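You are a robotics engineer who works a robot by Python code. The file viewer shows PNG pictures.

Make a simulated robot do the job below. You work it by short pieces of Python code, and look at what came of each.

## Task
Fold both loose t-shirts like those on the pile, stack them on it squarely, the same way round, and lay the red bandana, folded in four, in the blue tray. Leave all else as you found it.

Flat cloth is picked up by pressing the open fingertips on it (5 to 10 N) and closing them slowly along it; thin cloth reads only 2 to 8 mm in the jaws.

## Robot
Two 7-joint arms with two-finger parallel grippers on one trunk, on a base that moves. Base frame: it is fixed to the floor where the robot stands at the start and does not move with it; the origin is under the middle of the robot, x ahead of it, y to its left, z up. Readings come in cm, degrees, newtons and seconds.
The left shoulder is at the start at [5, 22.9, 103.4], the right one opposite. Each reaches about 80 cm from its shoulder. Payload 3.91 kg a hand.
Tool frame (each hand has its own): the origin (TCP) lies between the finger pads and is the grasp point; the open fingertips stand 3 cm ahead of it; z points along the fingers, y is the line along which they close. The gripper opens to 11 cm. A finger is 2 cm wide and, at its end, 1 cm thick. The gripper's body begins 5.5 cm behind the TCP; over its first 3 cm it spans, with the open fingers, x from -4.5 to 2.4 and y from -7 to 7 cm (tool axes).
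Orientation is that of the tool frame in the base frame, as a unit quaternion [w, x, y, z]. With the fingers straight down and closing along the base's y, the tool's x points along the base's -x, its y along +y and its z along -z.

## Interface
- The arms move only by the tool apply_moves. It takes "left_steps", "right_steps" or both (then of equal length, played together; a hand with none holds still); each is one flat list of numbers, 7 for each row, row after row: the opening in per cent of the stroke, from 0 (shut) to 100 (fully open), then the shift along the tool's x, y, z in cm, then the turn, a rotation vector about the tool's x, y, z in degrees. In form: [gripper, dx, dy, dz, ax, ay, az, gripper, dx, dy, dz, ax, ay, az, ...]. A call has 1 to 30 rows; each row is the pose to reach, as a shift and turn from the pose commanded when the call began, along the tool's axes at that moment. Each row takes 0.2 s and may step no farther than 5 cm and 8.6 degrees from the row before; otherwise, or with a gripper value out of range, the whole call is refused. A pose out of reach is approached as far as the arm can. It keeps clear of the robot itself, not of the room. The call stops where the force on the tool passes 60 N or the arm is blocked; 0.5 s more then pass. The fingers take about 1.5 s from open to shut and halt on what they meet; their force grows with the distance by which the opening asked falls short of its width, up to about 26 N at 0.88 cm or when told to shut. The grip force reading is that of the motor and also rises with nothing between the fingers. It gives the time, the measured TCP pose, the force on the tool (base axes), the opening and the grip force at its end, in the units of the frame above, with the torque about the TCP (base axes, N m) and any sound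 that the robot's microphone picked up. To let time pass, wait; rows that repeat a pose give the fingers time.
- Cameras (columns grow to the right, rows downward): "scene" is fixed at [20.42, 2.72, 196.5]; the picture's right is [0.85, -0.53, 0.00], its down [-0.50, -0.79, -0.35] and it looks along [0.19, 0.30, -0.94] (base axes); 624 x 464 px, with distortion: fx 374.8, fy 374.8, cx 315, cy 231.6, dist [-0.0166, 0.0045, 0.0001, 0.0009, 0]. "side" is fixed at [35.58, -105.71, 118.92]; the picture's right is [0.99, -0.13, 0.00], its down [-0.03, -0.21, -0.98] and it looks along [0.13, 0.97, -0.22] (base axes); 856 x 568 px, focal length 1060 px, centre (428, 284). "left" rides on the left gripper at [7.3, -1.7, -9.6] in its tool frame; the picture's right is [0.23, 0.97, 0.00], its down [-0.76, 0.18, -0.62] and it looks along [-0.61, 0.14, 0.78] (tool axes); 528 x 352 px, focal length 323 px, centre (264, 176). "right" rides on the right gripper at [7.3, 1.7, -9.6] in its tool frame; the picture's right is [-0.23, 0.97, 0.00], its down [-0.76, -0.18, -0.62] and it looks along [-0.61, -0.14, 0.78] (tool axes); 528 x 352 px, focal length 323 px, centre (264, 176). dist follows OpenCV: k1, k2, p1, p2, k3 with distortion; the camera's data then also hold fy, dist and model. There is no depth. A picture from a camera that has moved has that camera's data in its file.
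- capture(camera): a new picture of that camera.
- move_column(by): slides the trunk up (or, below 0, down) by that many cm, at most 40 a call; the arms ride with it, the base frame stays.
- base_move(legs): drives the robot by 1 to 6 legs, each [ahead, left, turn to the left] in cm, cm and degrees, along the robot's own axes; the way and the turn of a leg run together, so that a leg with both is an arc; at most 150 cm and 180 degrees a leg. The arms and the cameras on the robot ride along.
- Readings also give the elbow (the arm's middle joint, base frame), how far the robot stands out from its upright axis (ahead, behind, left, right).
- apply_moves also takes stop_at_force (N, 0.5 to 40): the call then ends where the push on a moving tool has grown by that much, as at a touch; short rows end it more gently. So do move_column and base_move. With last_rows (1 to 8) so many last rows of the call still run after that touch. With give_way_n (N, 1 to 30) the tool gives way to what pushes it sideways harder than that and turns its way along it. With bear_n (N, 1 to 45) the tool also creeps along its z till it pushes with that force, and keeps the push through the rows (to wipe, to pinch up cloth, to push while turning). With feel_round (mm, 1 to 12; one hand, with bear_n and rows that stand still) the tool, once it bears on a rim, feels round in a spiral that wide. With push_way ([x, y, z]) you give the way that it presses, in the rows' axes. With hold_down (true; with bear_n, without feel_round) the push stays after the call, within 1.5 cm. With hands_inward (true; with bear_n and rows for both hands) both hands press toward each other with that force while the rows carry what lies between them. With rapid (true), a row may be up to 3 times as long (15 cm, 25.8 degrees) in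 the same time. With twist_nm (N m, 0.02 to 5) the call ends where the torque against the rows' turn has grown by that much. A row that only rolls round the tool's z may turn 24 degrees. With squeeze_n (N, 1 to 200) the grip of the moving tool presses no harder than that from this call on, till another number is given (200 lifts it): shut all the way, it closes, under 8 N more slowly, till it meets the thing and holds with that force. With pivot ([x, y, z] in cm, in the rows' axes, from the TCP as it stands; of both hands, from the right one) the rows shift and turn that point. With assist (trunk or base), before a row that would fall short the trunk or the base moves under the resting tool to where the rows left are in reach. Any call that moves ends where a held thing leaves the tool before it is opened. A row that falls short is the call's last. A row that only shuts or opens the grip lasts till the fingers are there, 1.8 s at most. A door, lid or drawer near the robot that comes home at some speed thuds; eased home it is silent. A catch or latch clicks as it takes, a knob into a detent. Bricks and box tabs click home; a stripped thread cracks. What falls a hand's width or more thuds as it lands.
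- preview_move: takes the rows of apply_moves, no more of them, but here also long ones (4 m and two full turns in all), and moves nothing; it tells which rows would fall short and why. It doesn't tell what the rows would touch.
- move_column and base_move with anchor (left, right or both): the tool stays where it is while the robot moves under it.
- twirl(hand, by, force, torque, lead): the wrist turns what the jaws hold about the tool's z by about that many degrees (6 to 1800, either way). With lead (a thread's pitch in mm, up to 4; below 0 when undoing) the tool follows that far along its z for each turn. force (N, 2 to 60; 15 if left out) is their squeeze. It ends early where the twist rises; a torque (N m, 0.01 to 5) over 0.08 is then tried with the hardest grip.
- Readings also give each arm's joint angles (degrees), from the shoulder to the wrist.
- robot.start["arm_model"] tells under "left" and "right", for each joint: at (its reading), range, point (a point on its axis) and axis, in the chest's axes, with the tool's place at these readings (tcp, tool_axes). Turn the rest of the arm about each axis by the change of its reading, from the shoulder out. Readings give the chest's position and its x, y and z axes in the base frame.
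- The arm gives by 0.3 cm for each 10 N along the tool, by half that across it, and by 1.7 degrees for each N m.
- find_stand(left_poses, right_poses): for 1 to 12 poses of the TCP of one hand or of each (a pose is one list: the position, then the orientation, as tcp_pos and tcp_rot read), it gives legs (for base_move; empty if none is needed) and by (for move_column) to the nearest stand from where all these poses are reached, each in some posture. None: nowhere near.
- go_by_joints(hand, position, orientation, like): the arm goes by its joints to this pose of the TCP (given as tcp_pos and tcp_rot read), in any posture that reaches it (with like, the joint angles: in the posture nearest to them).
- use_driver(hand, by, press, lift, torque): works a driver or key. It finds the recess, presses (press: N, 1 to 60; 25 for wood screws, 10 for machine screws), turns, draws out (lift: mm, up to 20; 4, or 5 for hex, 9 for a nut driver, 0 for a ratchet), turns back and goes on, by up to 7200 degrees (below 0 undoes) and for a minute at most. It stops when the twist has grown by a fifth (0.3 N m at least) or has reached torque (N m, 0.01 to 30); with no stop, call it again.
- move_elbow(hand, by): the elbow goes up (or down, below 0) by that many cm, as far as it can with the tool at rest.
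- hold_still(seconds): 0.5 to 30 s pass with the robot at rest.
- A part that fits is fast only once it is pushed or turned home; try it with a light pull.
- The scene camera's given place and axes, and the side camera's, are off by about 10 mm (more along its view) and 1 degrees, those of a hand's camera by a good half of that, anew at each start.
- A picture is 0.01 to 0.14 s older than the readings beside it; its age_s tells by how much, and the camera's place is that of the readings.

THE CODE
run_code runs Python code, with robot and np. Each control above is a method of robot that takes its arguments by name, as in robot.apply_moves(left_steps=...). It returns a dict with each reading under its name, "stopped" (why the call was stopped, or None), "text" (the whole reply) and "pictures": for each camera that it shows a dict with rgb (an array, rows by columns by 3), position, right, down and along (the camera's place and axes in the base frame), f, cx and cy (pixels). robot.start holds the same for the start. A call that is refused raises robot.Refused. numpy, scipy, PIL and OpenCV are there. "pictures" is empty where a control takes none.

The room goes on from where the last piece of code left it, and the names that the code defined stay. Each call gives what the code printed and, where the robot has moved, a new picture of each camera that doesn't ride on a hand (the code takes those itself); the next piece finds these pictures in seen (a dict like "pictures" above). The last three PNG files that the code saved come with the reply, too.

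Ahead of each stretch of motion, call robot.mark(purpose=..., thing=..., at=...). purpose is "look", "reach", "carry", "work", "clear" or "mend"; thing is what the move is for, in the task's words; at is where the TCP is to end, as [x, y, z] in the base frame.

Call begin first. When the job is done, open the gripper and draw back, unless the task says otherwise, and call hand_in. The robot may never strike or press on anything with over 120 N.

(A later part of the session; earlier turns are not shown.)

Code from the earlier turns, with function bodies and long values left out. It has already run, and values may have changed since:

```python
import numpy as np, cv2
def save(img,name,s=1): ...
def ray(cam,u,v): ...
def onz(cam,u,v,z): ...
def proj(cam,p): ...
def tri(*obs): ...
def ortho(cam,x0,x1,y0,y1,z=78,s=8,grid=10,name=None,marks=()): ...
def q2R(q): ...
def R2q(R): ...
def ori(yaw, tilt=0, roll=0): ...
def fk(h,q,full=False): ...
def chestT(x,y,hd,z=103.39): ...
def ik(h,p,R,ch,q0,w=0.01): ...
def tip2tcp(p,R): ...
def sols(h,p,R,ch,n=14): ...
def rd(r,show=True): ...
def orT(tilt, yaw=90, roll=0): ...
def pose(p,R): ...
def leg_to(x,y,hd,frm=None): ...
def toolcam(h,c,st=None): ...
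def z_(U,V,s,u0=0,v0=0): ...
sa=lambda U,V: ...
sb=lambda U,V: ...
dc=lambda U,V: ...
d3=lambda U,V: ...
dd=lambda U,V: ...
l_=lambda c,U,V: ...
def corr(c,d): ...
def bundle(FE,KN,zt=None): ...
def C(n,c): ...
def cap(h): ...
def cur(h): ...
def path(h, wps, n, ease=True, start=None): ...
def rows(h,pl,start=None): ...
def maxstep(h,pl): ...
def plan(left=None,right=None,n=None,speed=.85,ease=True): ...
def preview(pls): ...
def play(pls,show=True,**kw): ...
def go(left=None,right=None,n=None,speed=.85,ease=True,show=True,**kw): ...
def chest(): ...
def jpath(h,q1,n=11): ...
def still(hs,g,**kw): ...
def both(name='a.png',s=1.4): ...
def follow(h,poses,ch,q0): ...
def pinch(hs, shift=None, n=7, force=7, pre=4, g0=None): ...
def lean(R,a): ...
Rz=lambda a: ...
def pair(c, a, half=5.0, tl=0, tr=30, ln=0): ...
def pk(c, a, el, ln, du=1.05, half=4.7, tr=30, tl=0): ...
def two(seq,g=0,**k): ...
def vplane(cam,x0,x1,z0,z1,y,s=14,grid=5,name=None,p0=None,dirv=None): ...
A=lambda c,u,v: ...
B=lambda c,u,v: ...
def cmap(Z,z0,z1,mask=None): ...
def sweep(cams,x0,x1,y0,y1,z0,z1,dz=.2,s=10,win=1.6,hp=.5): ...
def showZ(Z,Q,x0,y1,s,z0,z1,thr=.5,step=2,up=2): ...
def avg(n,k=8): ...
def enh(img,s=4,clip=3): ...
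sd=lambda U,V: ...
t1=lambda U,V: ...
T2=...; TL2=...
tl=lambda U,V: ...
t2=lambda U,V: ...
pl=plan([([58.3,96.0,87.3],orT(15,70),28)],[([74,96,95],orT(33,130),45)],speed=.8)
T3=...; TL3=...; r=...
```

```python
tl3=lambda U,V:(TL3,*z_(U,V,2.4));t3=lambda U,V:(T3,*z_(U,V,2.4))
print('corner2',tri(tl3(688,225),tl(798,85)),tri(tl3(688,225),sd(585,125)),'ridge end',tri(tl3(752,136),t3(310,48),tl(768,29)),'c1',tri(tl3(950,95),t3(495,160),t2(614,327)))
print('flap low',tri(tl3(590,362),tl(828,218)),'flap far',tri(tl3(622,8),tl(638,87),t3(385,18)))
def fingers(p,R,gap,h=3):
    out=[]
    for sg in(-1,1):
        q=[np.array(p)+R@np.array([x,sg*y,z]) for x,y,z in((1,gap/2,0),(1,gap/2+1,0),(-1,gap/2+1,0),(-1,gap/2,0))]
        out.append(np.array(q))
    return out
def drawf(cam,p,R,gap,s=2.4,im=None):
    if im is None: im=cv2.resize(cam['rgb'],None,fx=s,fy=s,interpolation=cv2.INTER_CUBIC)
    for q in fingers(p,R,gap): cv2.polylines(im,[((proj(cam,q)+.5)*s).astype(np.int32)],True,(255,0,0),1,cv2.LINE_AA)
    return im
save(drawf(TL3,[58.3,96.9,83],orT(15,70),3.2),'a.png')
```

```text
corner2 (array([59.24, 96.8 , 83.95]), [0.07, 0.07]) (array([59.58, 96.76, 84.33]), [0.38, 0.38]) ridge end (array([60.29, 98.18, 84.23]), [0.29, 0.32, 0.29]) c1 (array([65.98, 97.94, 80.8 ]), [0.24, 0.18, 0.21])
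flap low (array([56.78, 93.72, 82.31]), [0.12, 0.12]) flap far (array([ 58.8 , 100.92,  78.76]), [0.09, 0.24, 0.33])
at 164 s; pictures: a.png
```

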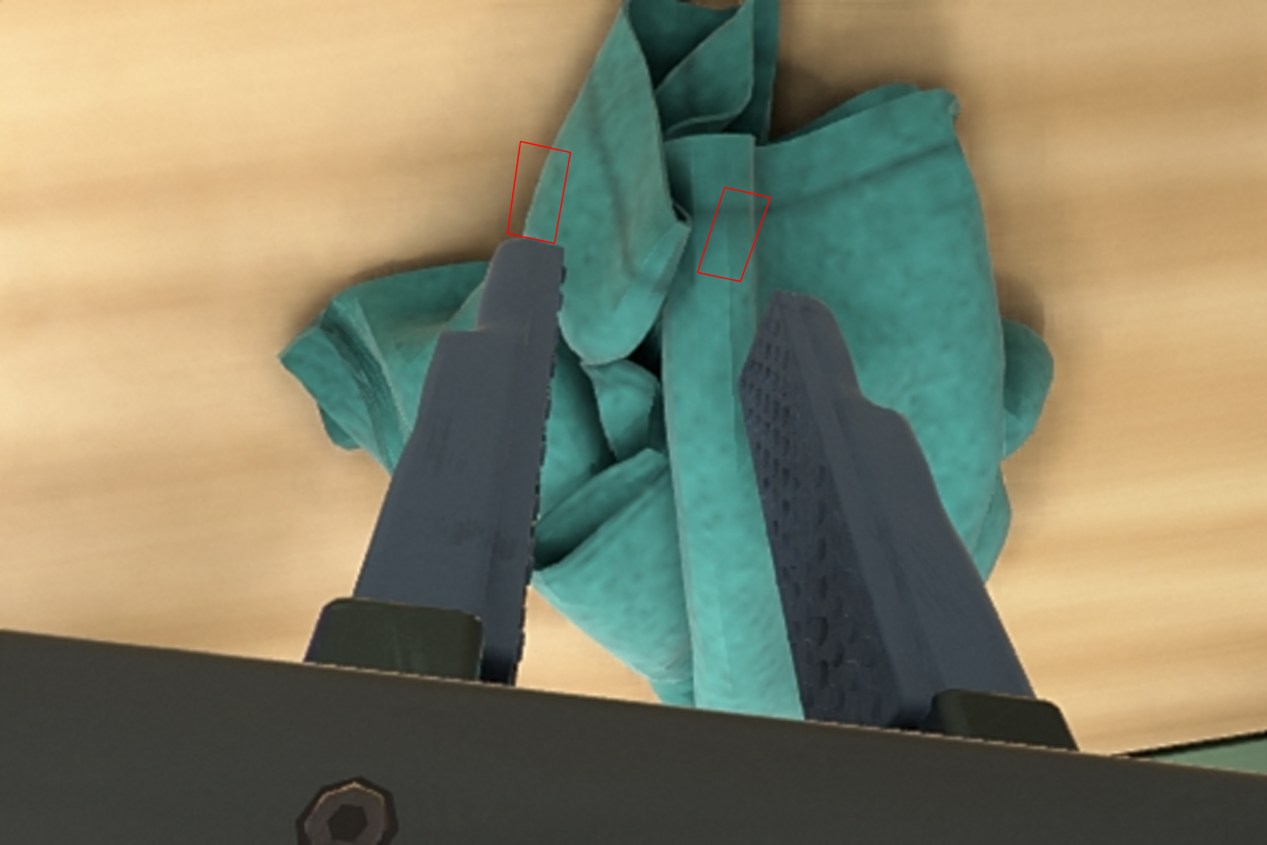

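```python
robot.mark(purpose='reach',thing='teal t-shirt, right hem corner',at=[66.5,96,88])
pl=plan([([51.5,97,89],orT(22,55),30)],[([66.2,96.2,85.5],orT(22,175),38)],speed=.8);r=preview(pl)
if 'every row' in r['text']:
    r=play(pl)
    TL4,T4=avg('left',3),avg('right',3)
    save(TL4['rgb'],'a.png',2.4);save(drawf(T4,[65.1,96.3,80.5],orT(22,175),4.2),'b.png')
```

```text
9 rows; every row is in reach
t 166.1 stopped: None
  left tcp [50.89 96.2  91.78] tip [51.54 97.11 89.  ] z [ 0.22  0.3  -0.93] F [0.3, -0.2, -0.1] gap 3.29 grip 0.1 q [109.6, 6.6, -103.8, 85.6, -90.4, 72.8, 71.9] elb [17.3, 94.59, 113.52]
  right tcp [67.27 96.09 88.23] tip [66.14 96.16 85.45] z [-0.38  0.02 -0.93] F [-0.4, -0.3, -0.1] gap 4.35 grip 0.0 q [86.1, 29.1, -76.0, 54.0, -77.6, 96.9, -85.3] elb [70.9, 66.0, 102.2]
  base [24.09, 52.66, 63.1] chest [23.67, 52.89, 103.55]
at 166 s; pictures: scene, side, a.png, b.png
```

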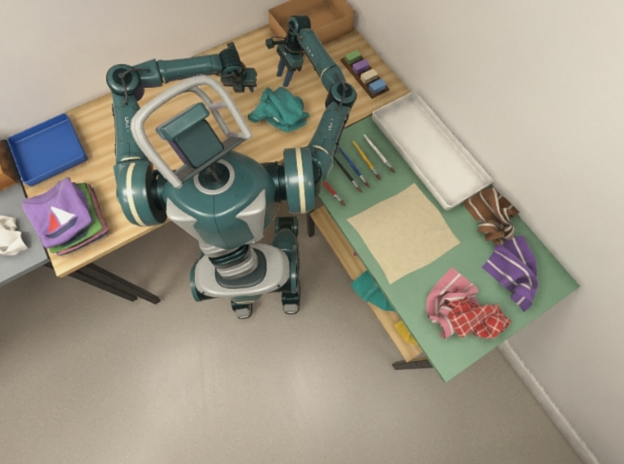

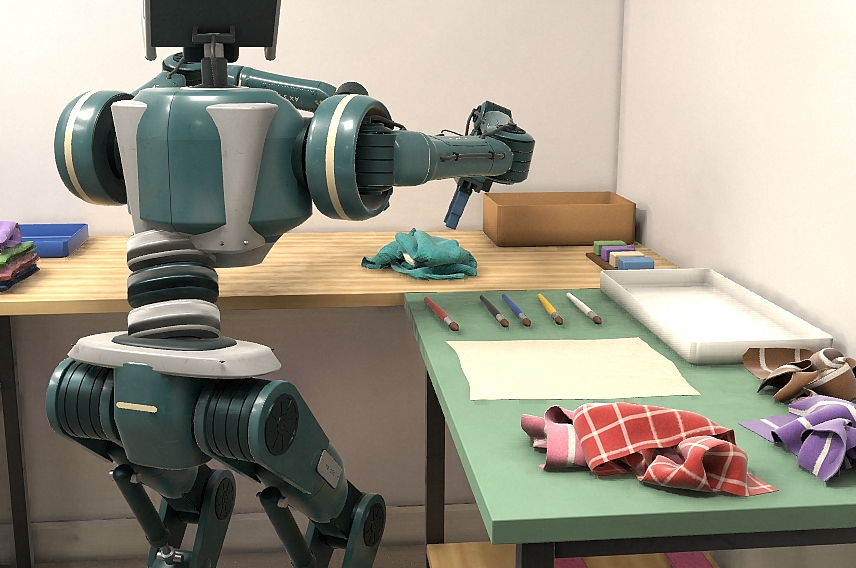

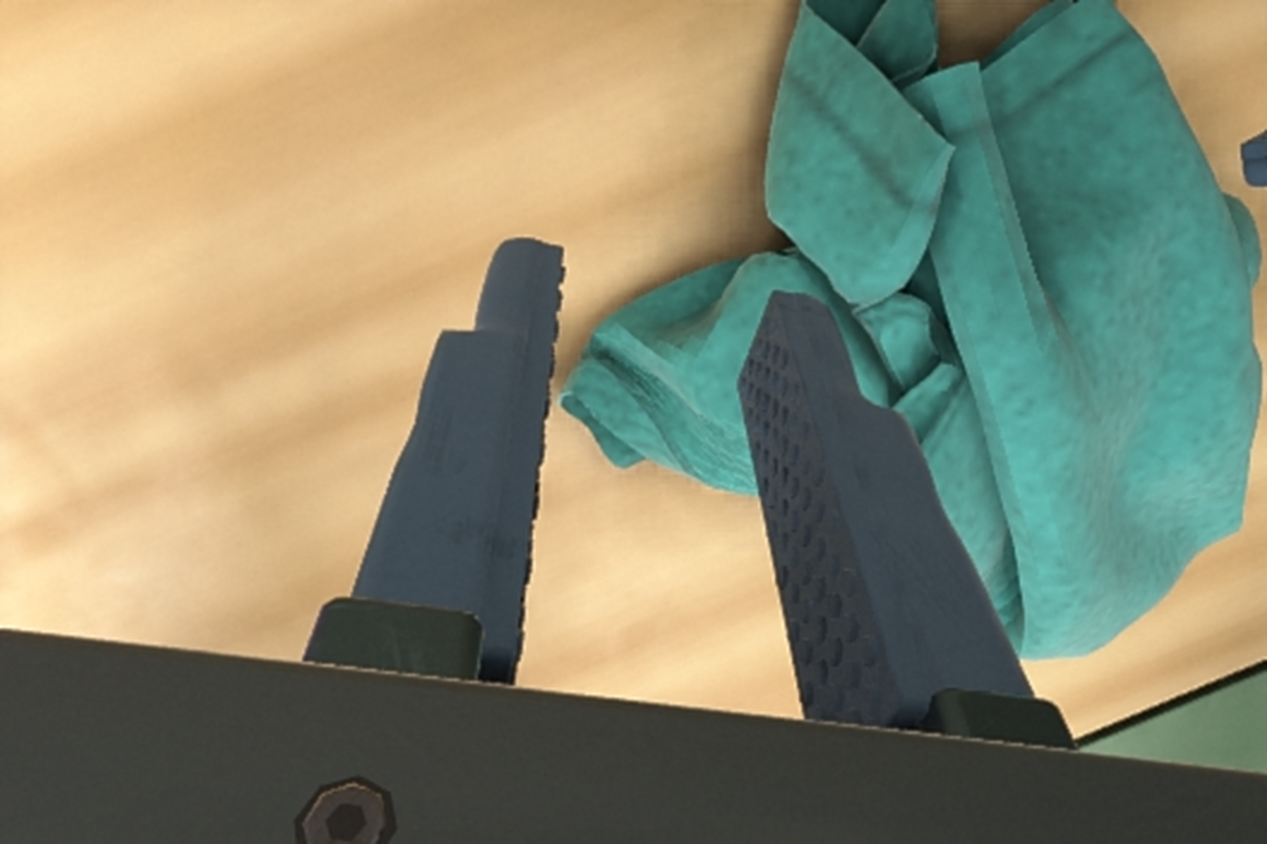

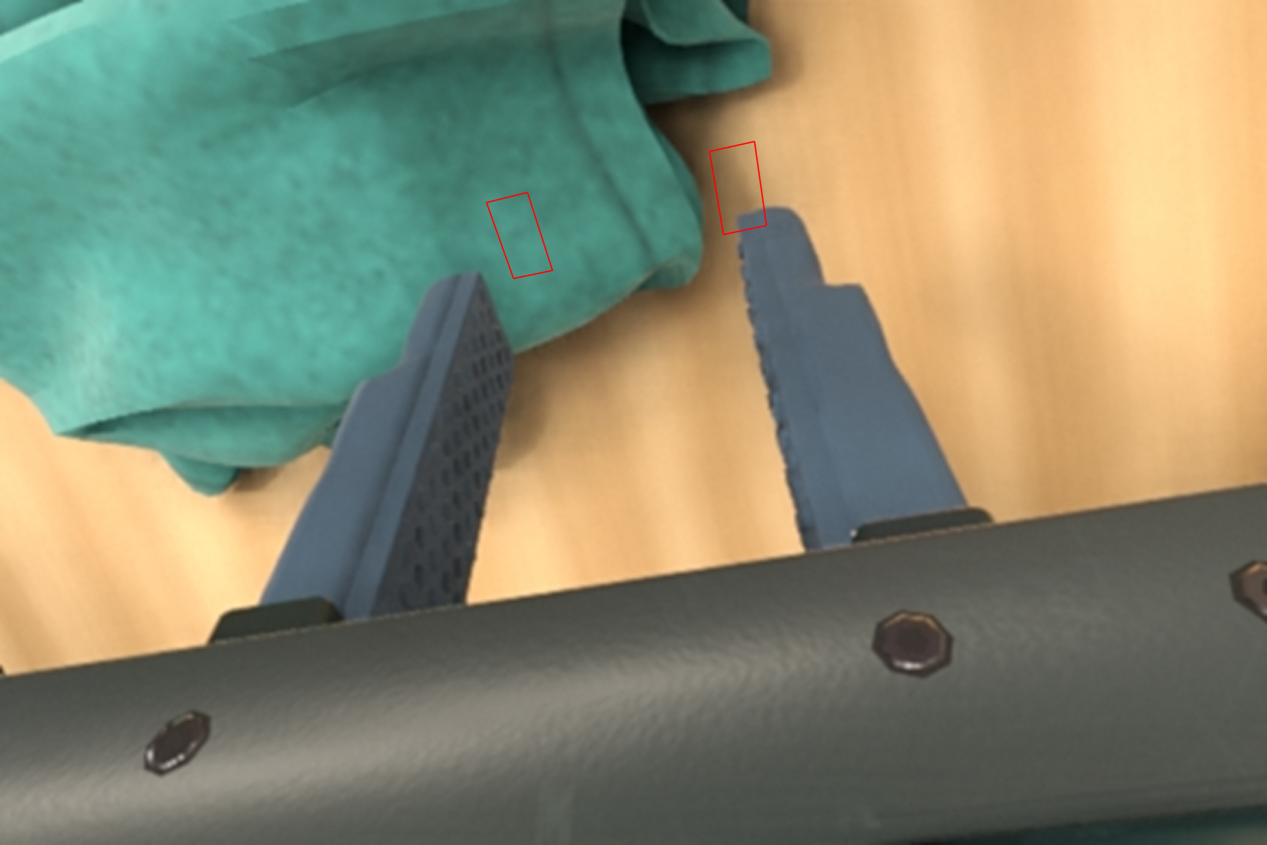

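```python
r=go(right=[([64.9,95.7,79.4],orT(22,175),38)],n=7,show=False)
r=pinch(['right'],{'right':[-.15,-1.2,0]},n=6,pre=4,force=6)
TL5,T5=both()
```

```text
t 170.5 stopped: None
  left tcp [50.87 96.15 91.8 ] tip [51.53 97.07 89.02] z [ 0.22  0.31 -0.93] F [0.1, -0.2, 0.0] gap 3.29 grip 0.0 q [109.6, 6.6, -103.8, 85.8, -90.7, 72.6, 71.9] elb [17.2, 94.59, 113.51]
  right tcp [65.65 94.51 82.03] tip [64.53 94.62 79.25] z [-0.37  0.04 -0.93] F [0.4, 1.7, 5.5] gap 0.85 grip 9.1 q [79.0, 33.3, -76.9, 63.8, -79.6, 89.1, -82.3] elb [72.09, 63.81, 98.9]
  base [24.09, 52.66, 63.1] chest [23.65, 52.86, 103.55]
at 171 s; pictures: scene, side, a.png
```

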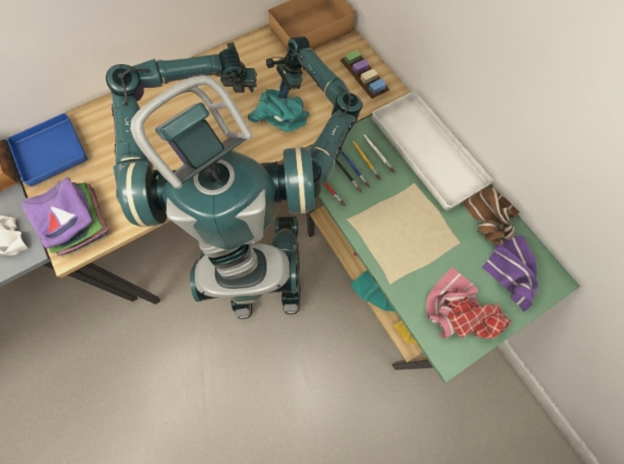

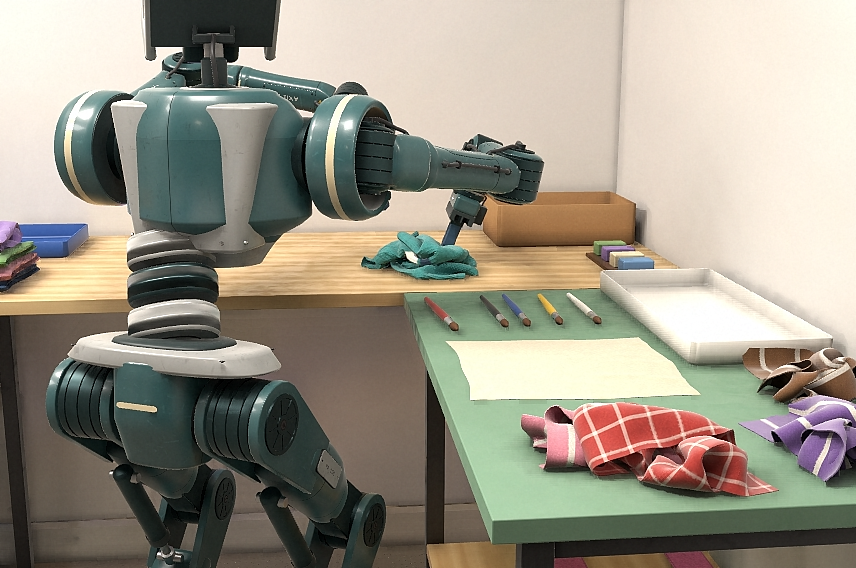

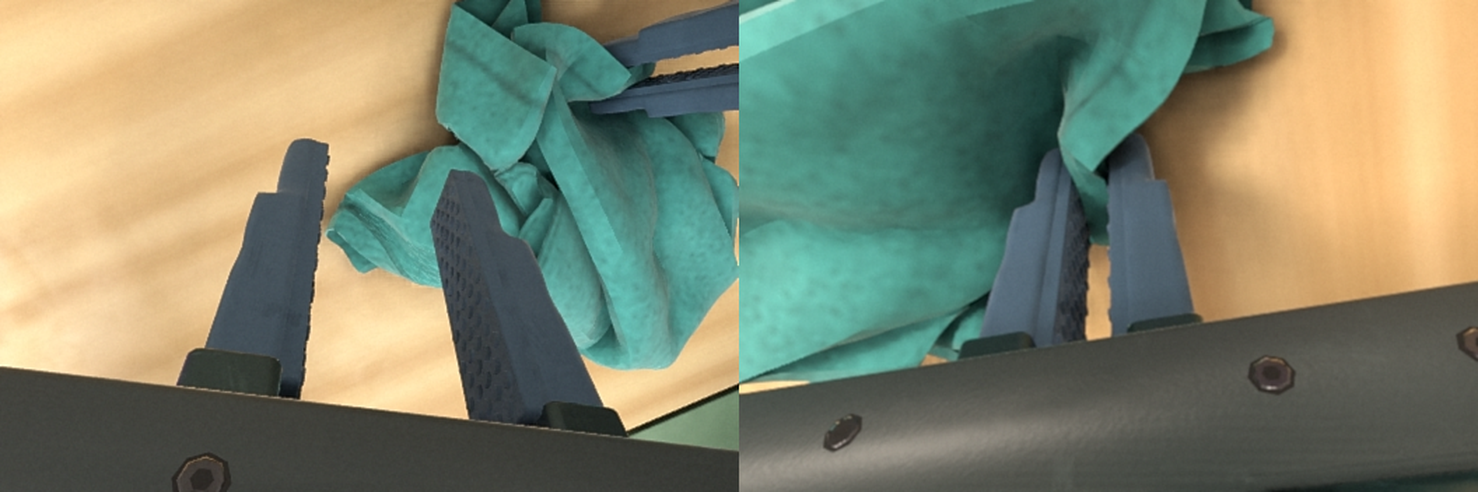

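```python
robot.mark(purpose='work',thing='teal t-shirt, open out the hem',at=[71,95,89])
r=go(right=[([66.5,94.8,83],orT(22,175),0,.45),([70.5,95,86],orT(22,175),0,1)],n=9)
TL6,T6=avg('left',3),avg('right',3)
save(TL6['rgb'],'a.png',2.4);save(T6['rgb'],'b.png',2.4)
save(avg('side',4)['rgb'][190:295,350:510],'c.png',7)
```

```text
t 172.7 stopped: None
  left tcp [50.9  96.16 91.79] tip [51.56 97.08 89.01] z [ 0.22  0.31 -0.93] F [0.2, -0.2, 0.0] gap 3.29 grip 0.0 q [109.6, 6.6, -103.8, 85.8, -90.7, 72.6, 71.9] elb [17.2, 94.59, 113.51]
  right tcp [71.62 94.75 88.46] tip [70.5  94.87 85.68] z [-0.37  0.04 -0.93] F [-0.5, -0.2, -0.9] gap 0.71 grip 5.0 q [86.6, 31.3, -75.5, 49.3, -78.4, 98.7, -91.3] elb [71.59, 64.99, 102.39]
  base [24.09, 52.66, 63.1] chest [23.67, 52.88, 103.55]
at 174 s; pictures: scene, side, a.png, b.png, c.png
```

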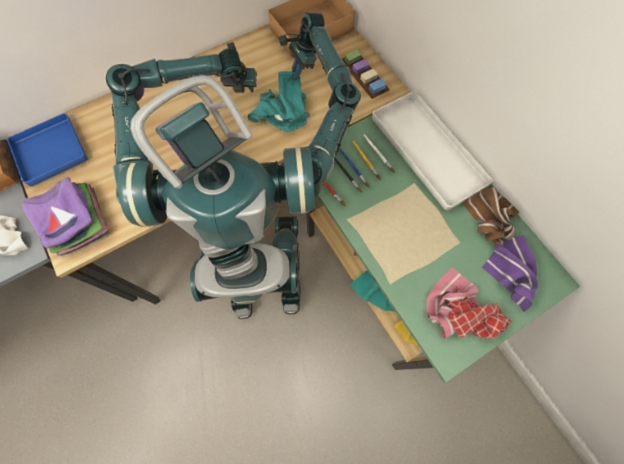

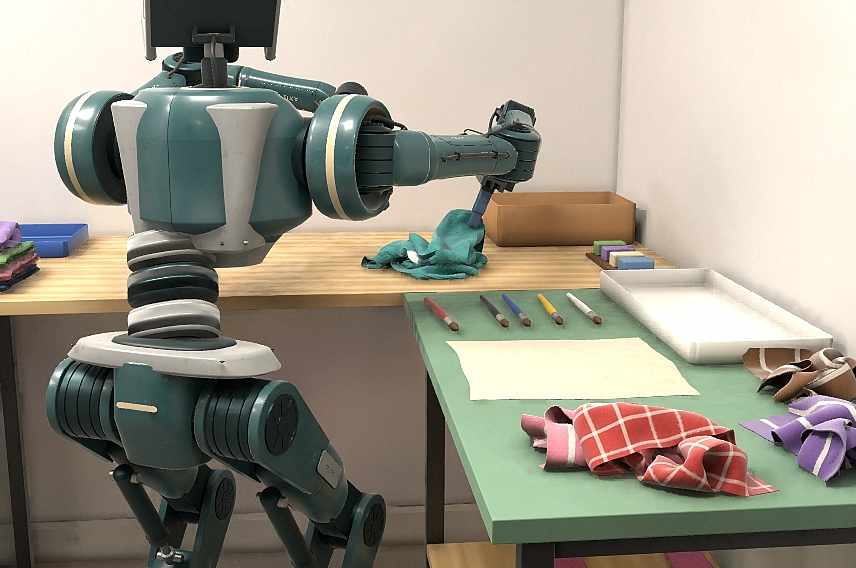

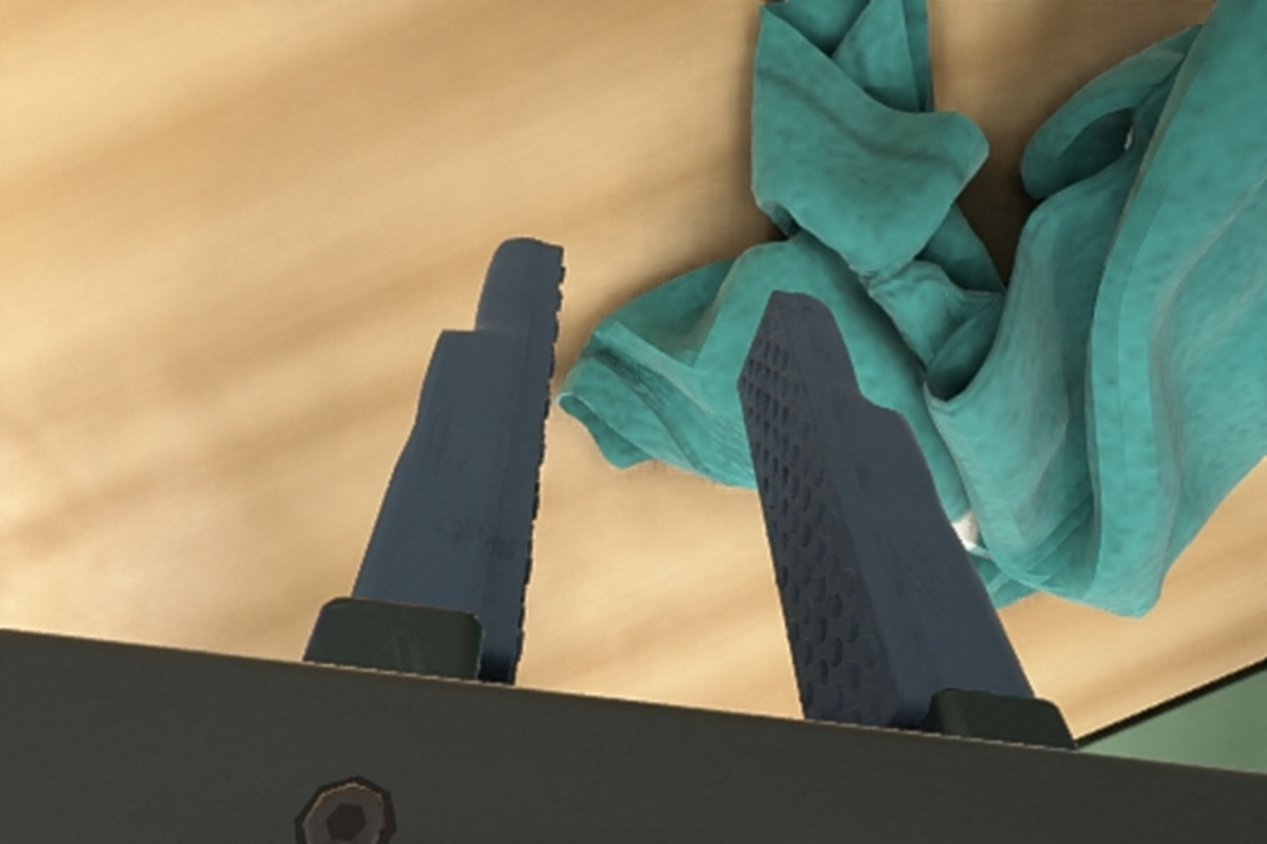

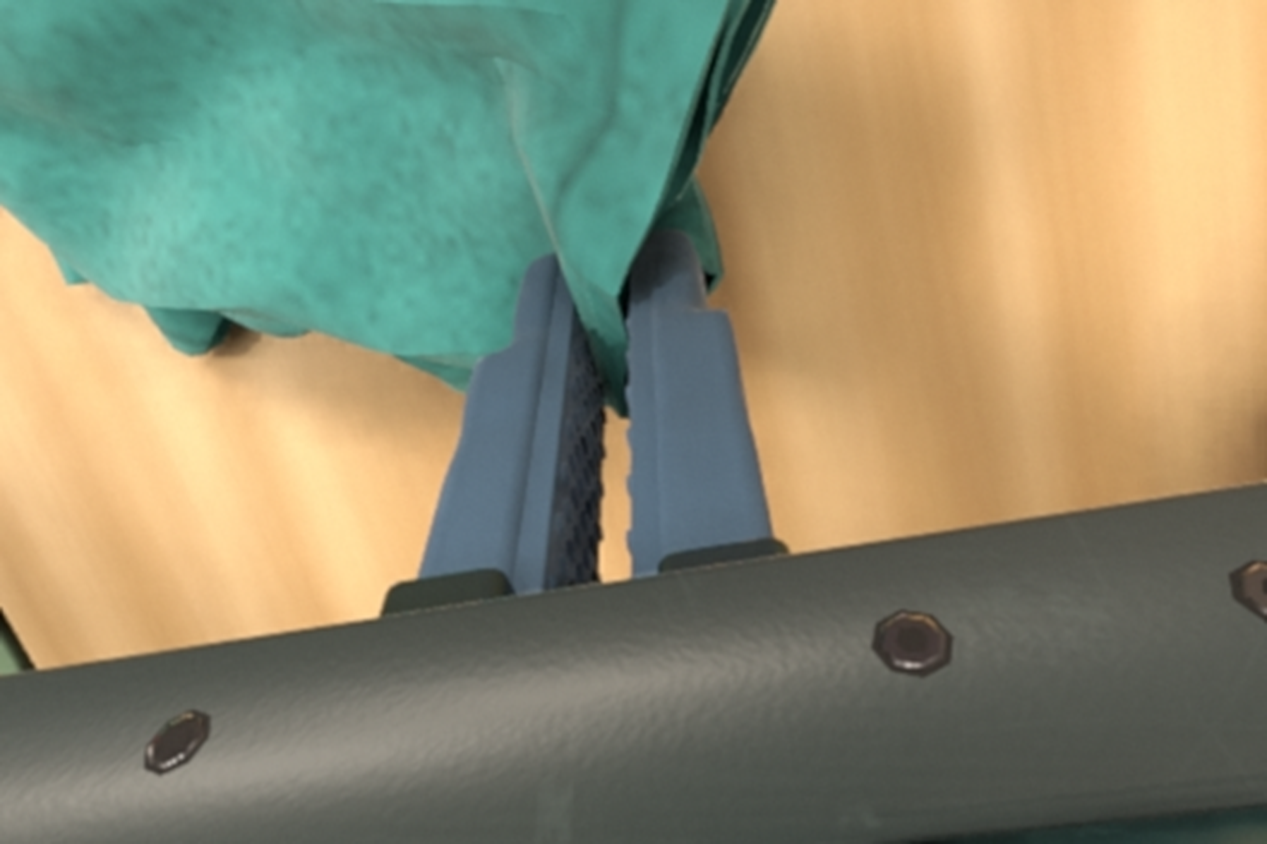

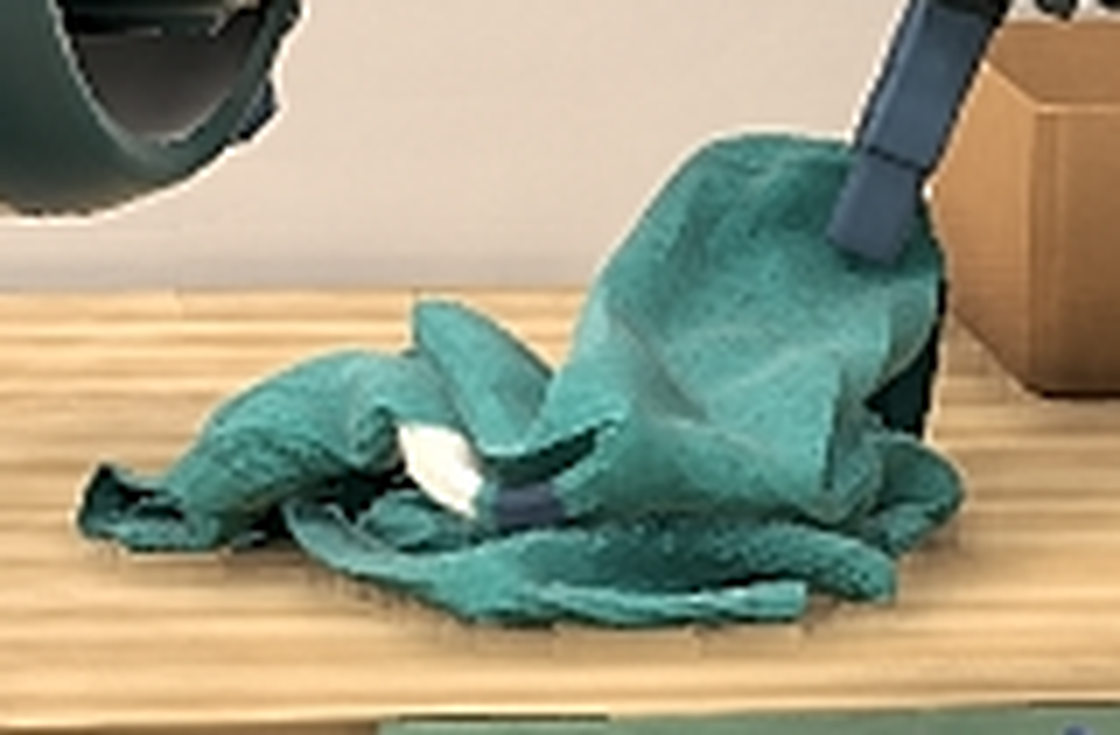

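```python
robot.mark(purpose='work',thing='teal t-shirt, lift to open it out',at=[61,88,127])
wr=[([68,93,98],orT(32,160),0,.33),([63,91,113],orT(52,135),0,.68),([60,90,126],orT(68,115),0,1)]
wl=[([42,97,94],orT(28,45),35,.33),([34,95,97],orT(35,35),40,1)]
pl=plan(wl,wr,speed=.8);r=preview(pl)
if 'every row' in r['text']:
    r=play(pl)
    d_=avg('side',4);s_=avg('scene',4)
    save(np.hstack([vplane(d_,40,80,74,132,90,s=16),vplane(s_,40,80,74,132,90,s=16)]),'a.png')
    TL7,T7=both('b.png')
```

```text
17 rows; every row is in reach
t 177.8 stopped: None
  left tcp [32.55 93.93 99.51] tip [33.95 94.93 97.05] z [ 0.47  0.33 -0.82] F [0.5, -0.1, 0.0] gap 4.49 grip 0.1 q [121.5, 48.6, -98.2, 130.1, -93.3, 68.3, 57.4] elb [-5.6, 94.4, 114.8]
  right tcp [ 61.19  87.63 127.1 ] tip [ 60.    90.14 125.95] z [-0.4   0.84 -0.38] F [0.1, -0.3, 0.6] gap 0.69 grip 4.3 q [110.0, 51.7, -55.9, 91.7, -70.6, 70.4, 0.7] elb [75.69, 53.4, 111.59]
  base [24.09, 52.66, 63.1] chest [23.68, 52.89, 103.52]
at 181 s; pictures: scene, side, a.png, b.png
```

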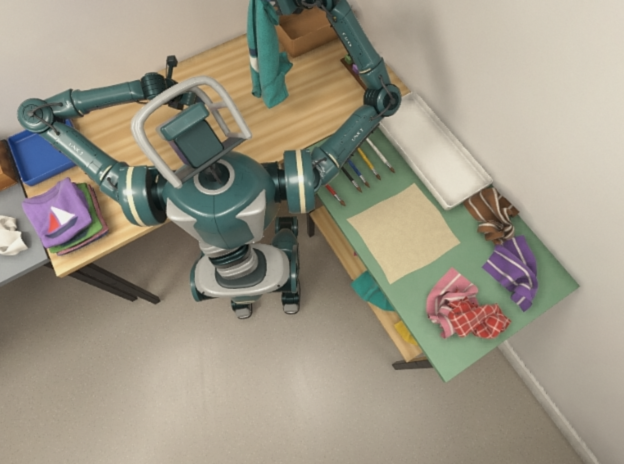

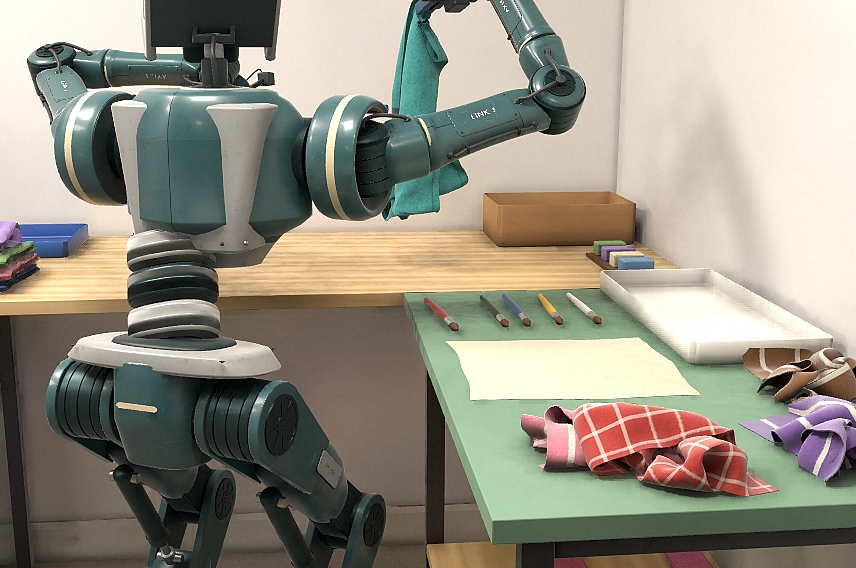

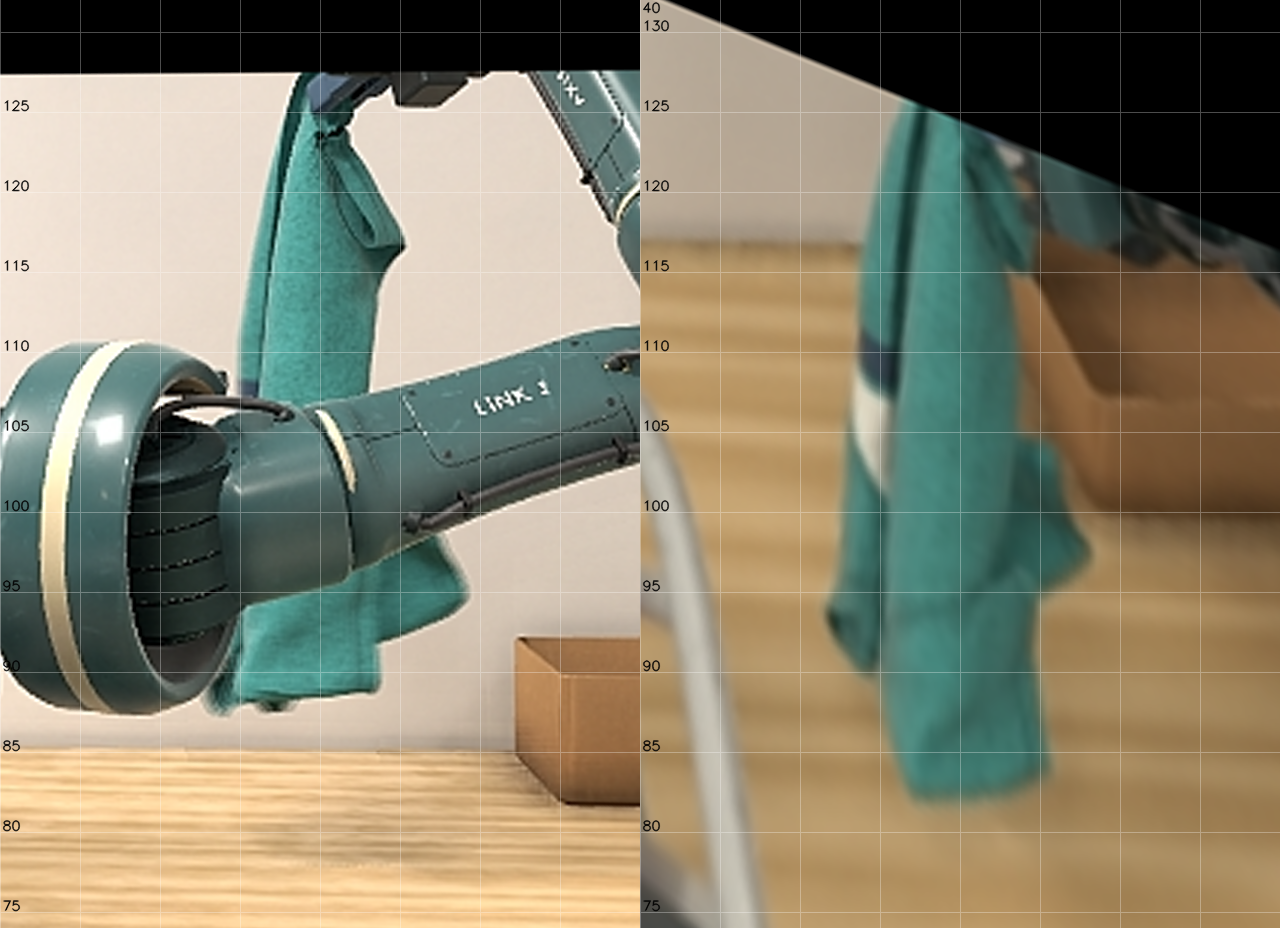

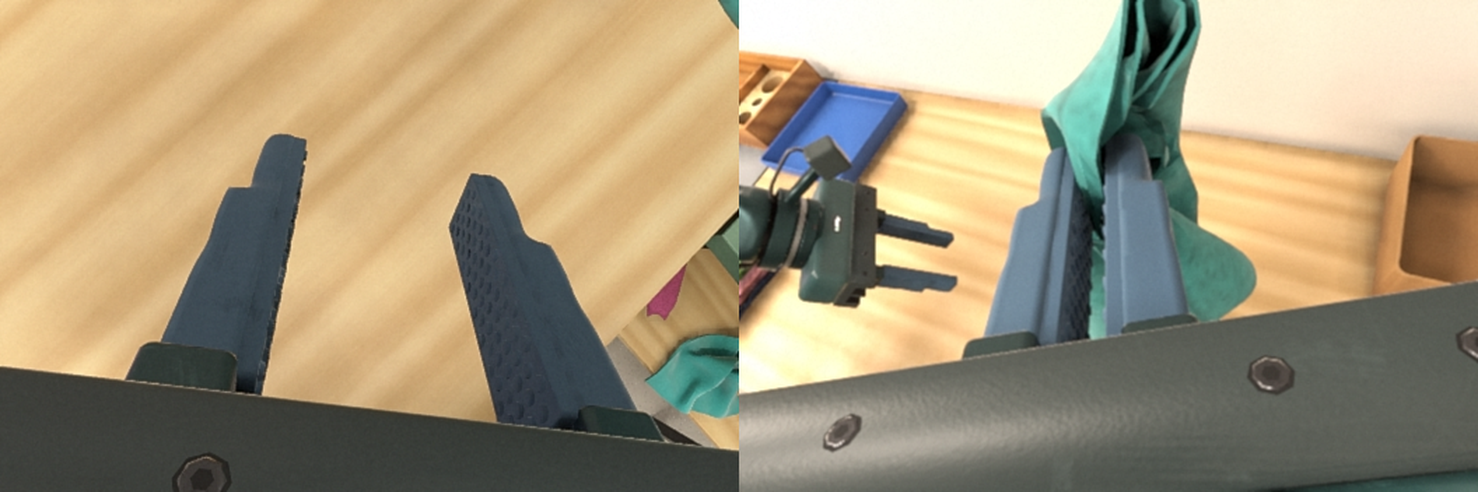

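```python
print(tri((d_,447,62),(s_,*[float(x) for x in proj(s_,[64.5,90,115.3])[0]])) if 0 else '')
robot.mark(purpose='work',thing='teal t-shirt, turn its hem corner to the left hand',at=[62,89,124])
r=rd(robot.move_column(by=17,anchor='right'))
wr=[([60.5,89.5,124],orT(42,100),0,.25),([61.5,89,122],orT(15,50),0,.58),([62,89,121],orT(3,-25),0,1)]
wl=[([43,82,112],orT(75,30),60)]
pl=plan(wl,wr,speed=.9);r=preview(pl)
if 'every row' in r['text']:
    r=play(pl)
    d_=avg('side',4);s_=avg('scene',4)
    save(np.hstack([vplane(d_,42,82,74,128,89,s=16),vplane(s_,42,82,74,128,89,s=16)]),'a.png')
    TL8,T8=both('b.png')
```

```text
t 183.8 stopped: None
  left tcp [ 32.56  93.98 116.41] tip [ 33.96  94.98 113.95] z [ 0.47  0.33 -0.82] F [0.3, -0.2, -0.2] gap 4.49 grip 0.0 q [121.8, 48.6, -99.0, 130.2, -93.5, 67.9, 57.5] elb [-5.6, 94.41, 131.9]
  right tcp [ 61.21  87.59 127.06] tip [ 60.03  90.1  125.91] z [-0.39  0.84 -0.38] F [0.1, -0.3, 0.5] gap 0.69 grip 4.8 q [88.9, 68.3, -61.3, 115.5, -75.1, 47.4, -2.6] elb [77.39, 46.0, 121.28]
  base [24.09, 52.66, 63.1] chest [23.69, 52.88, 120.62]
30 rows; left hand would fall short: row 14, 15, 16, 17, 18, 19, 20, 21, 22, 23, 24, 25, 26, 27, 28, 29, 30 (row 14: joint 4 at its end (1 is at the shoulder); short by 0.6 cm and 2.0 degrees; the last pose is in reach with the trunk moved by -15.0 cm; with assist the robot looks for a place from which the rows are in reach)
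at 184 s; pictures: scene, side
```

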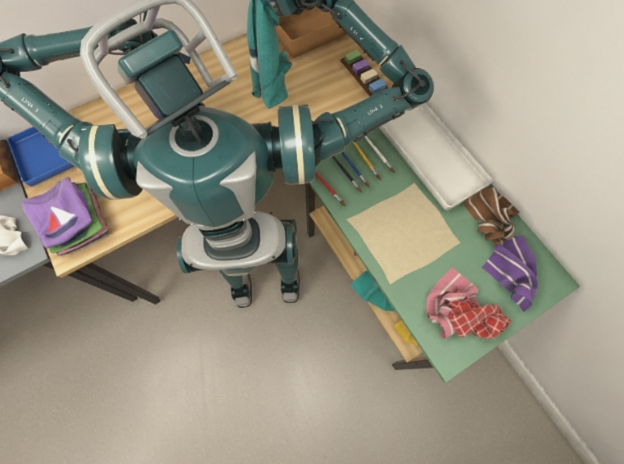

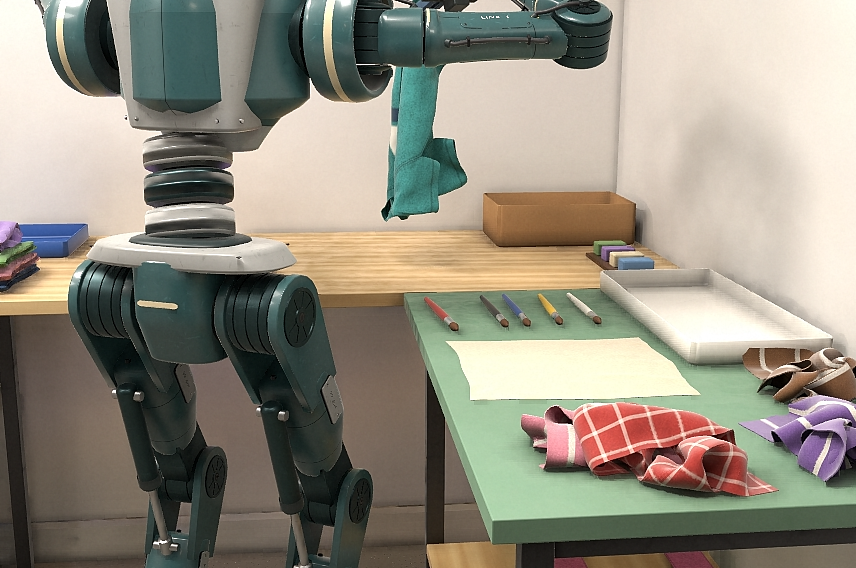

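```python
wl=[([48,88,112],orT(62,20),60)]
pl=plan(wl,wr,speed=.9);r=preview(pl)
if 'every row' in r['text']:
    r=play(pl)
    d_=avg('side',4);s_=avg('scene',4)
    save(np.hstack([vplane(d_,42,82,74,128,89,s=16),vplane(s_,42,82,74,128,89,s=16)]),'a.png')
    TL8,T8=both('b.png')
```

```text
30 rows; every row is in reach
t 190.5 stopped: None
  left tcp [ 45.55  87.01 113.52] tip [ 48.03  87.92 112.11] z [ 0.83  0.3  -0.47] F [0.1, -0.1, 0.0] gap 6.6 grip 0.1 q [104.6, 30.0, -99.2, 133.1, -144.7, 57.6, 83.7] elb [5.31, 98.0, 127.29]
  right tcp [ 61.83  89.12 124.05] tip [ 61.97  89.06 121.05] z [ 0.05 -0.02 -1.  ] F [0.2, -0.1, -0.6] gap 0.44 grip 25.9 q [122.2, 30.6, -98.9, 77.3, -66.8, 105.5, 135.4] elb [69.51, 61.7, 135.08]
  base [24.09, 52.66, 63.1] chest [23.68, 52.87, 120.65]
at 191 s; pictures: scene, side, a.png, b.png
```

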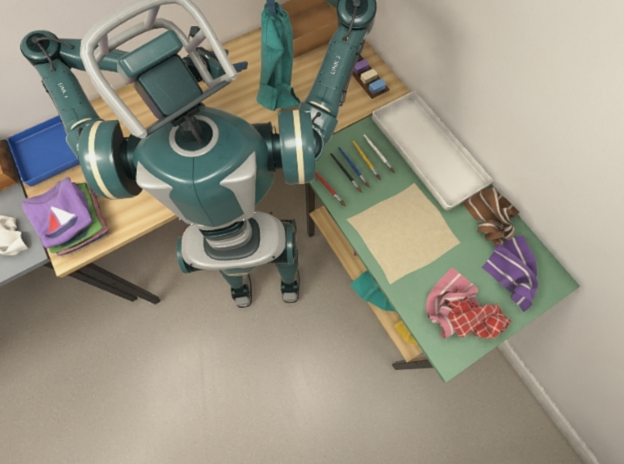

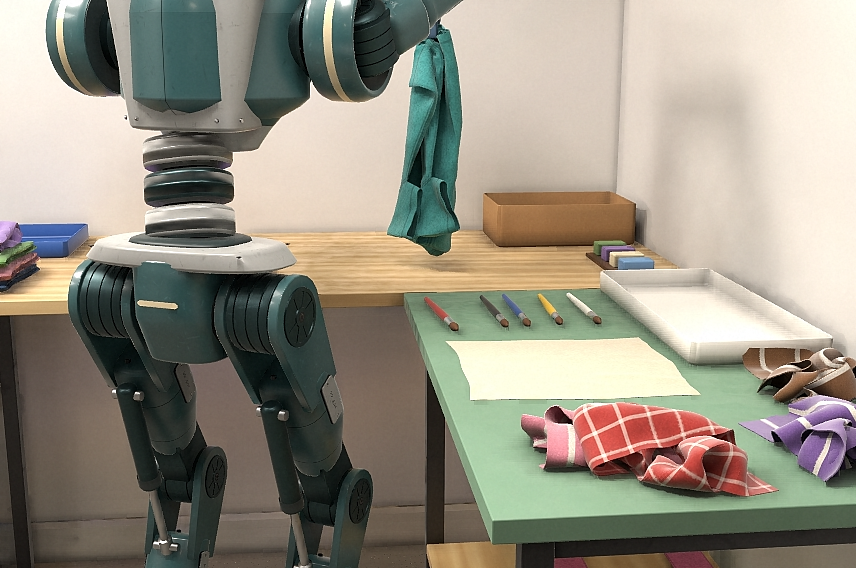

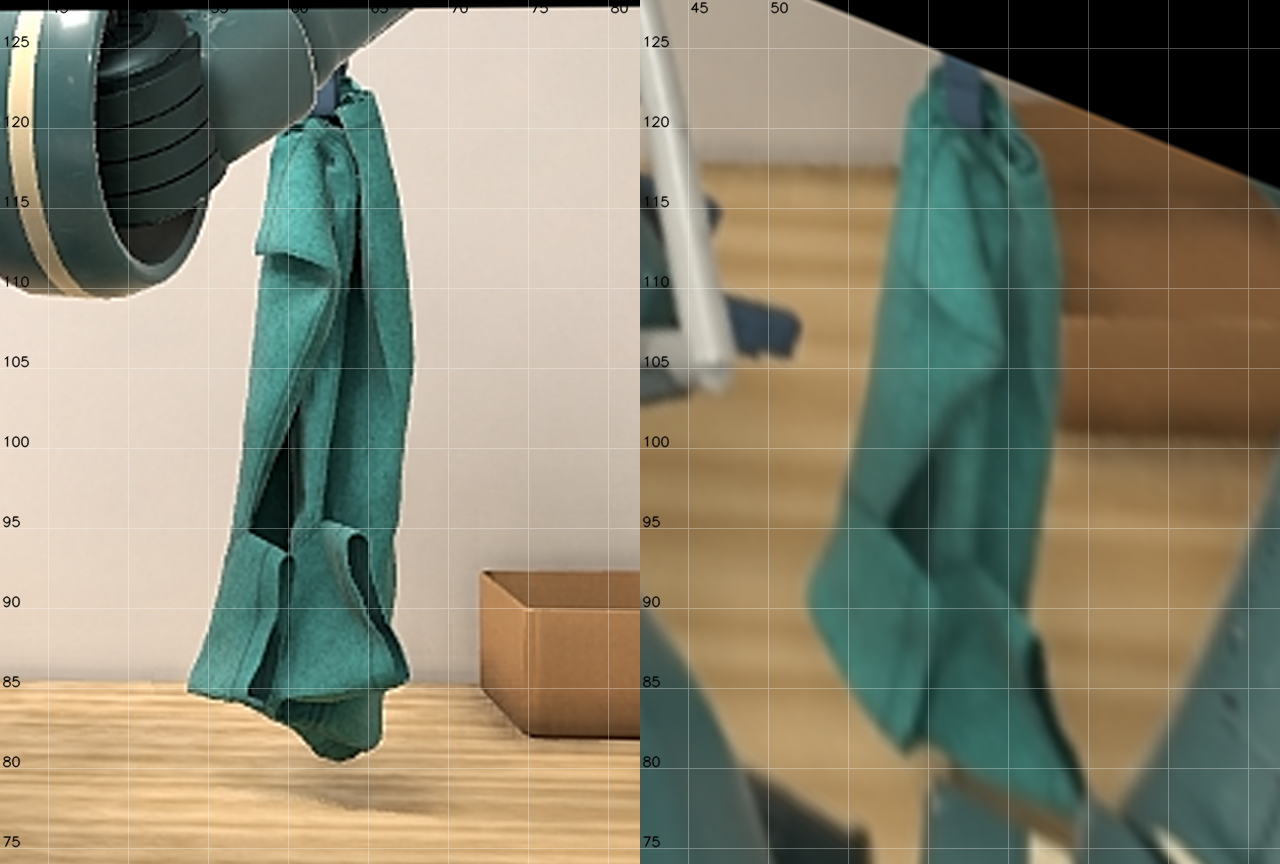

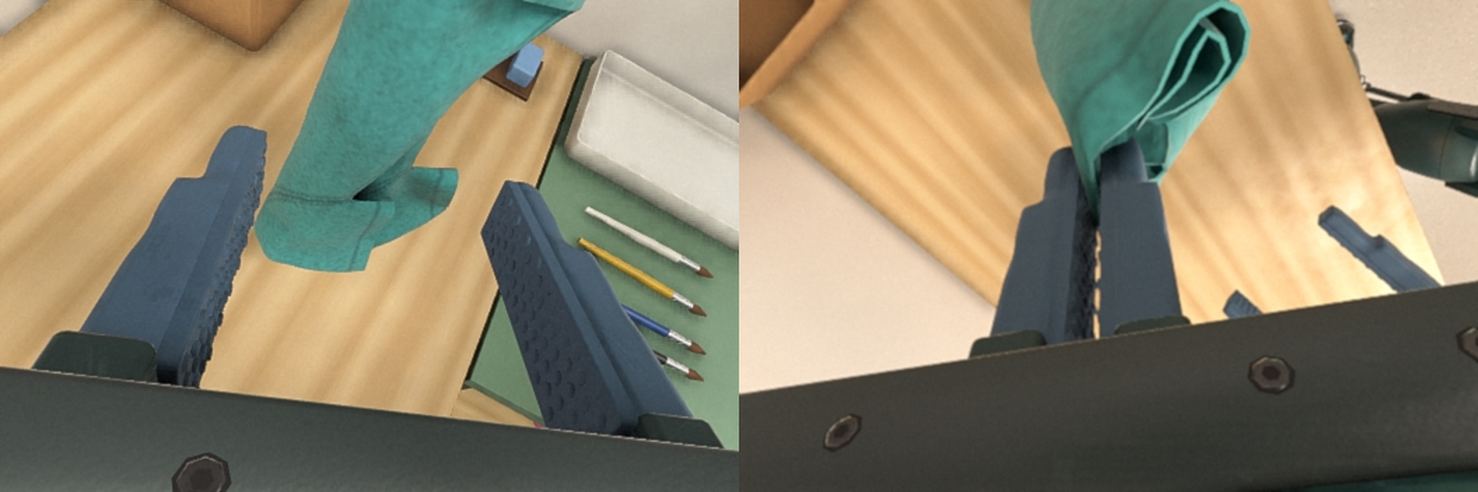

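```python
d_=avg('side',8);s_=avg('scene',8);TL8=avg('left',4);T8=avg('right',4)
save(np.hstack([enh(d_['rgb'][15:135,395:475],8,1.5),enh(s_['rgb'][0:80,250:304],12,1.5)[:960]]),'a.png')
save(enh(TL8['rgb'][0:110,220:440],5,1.5),'b.png')
save(enh(T8['rgb'][0:170,190:390],5,1.5),'c.png')
```

```text
at 191 s; pictures: a.png, b.png, c.png
```

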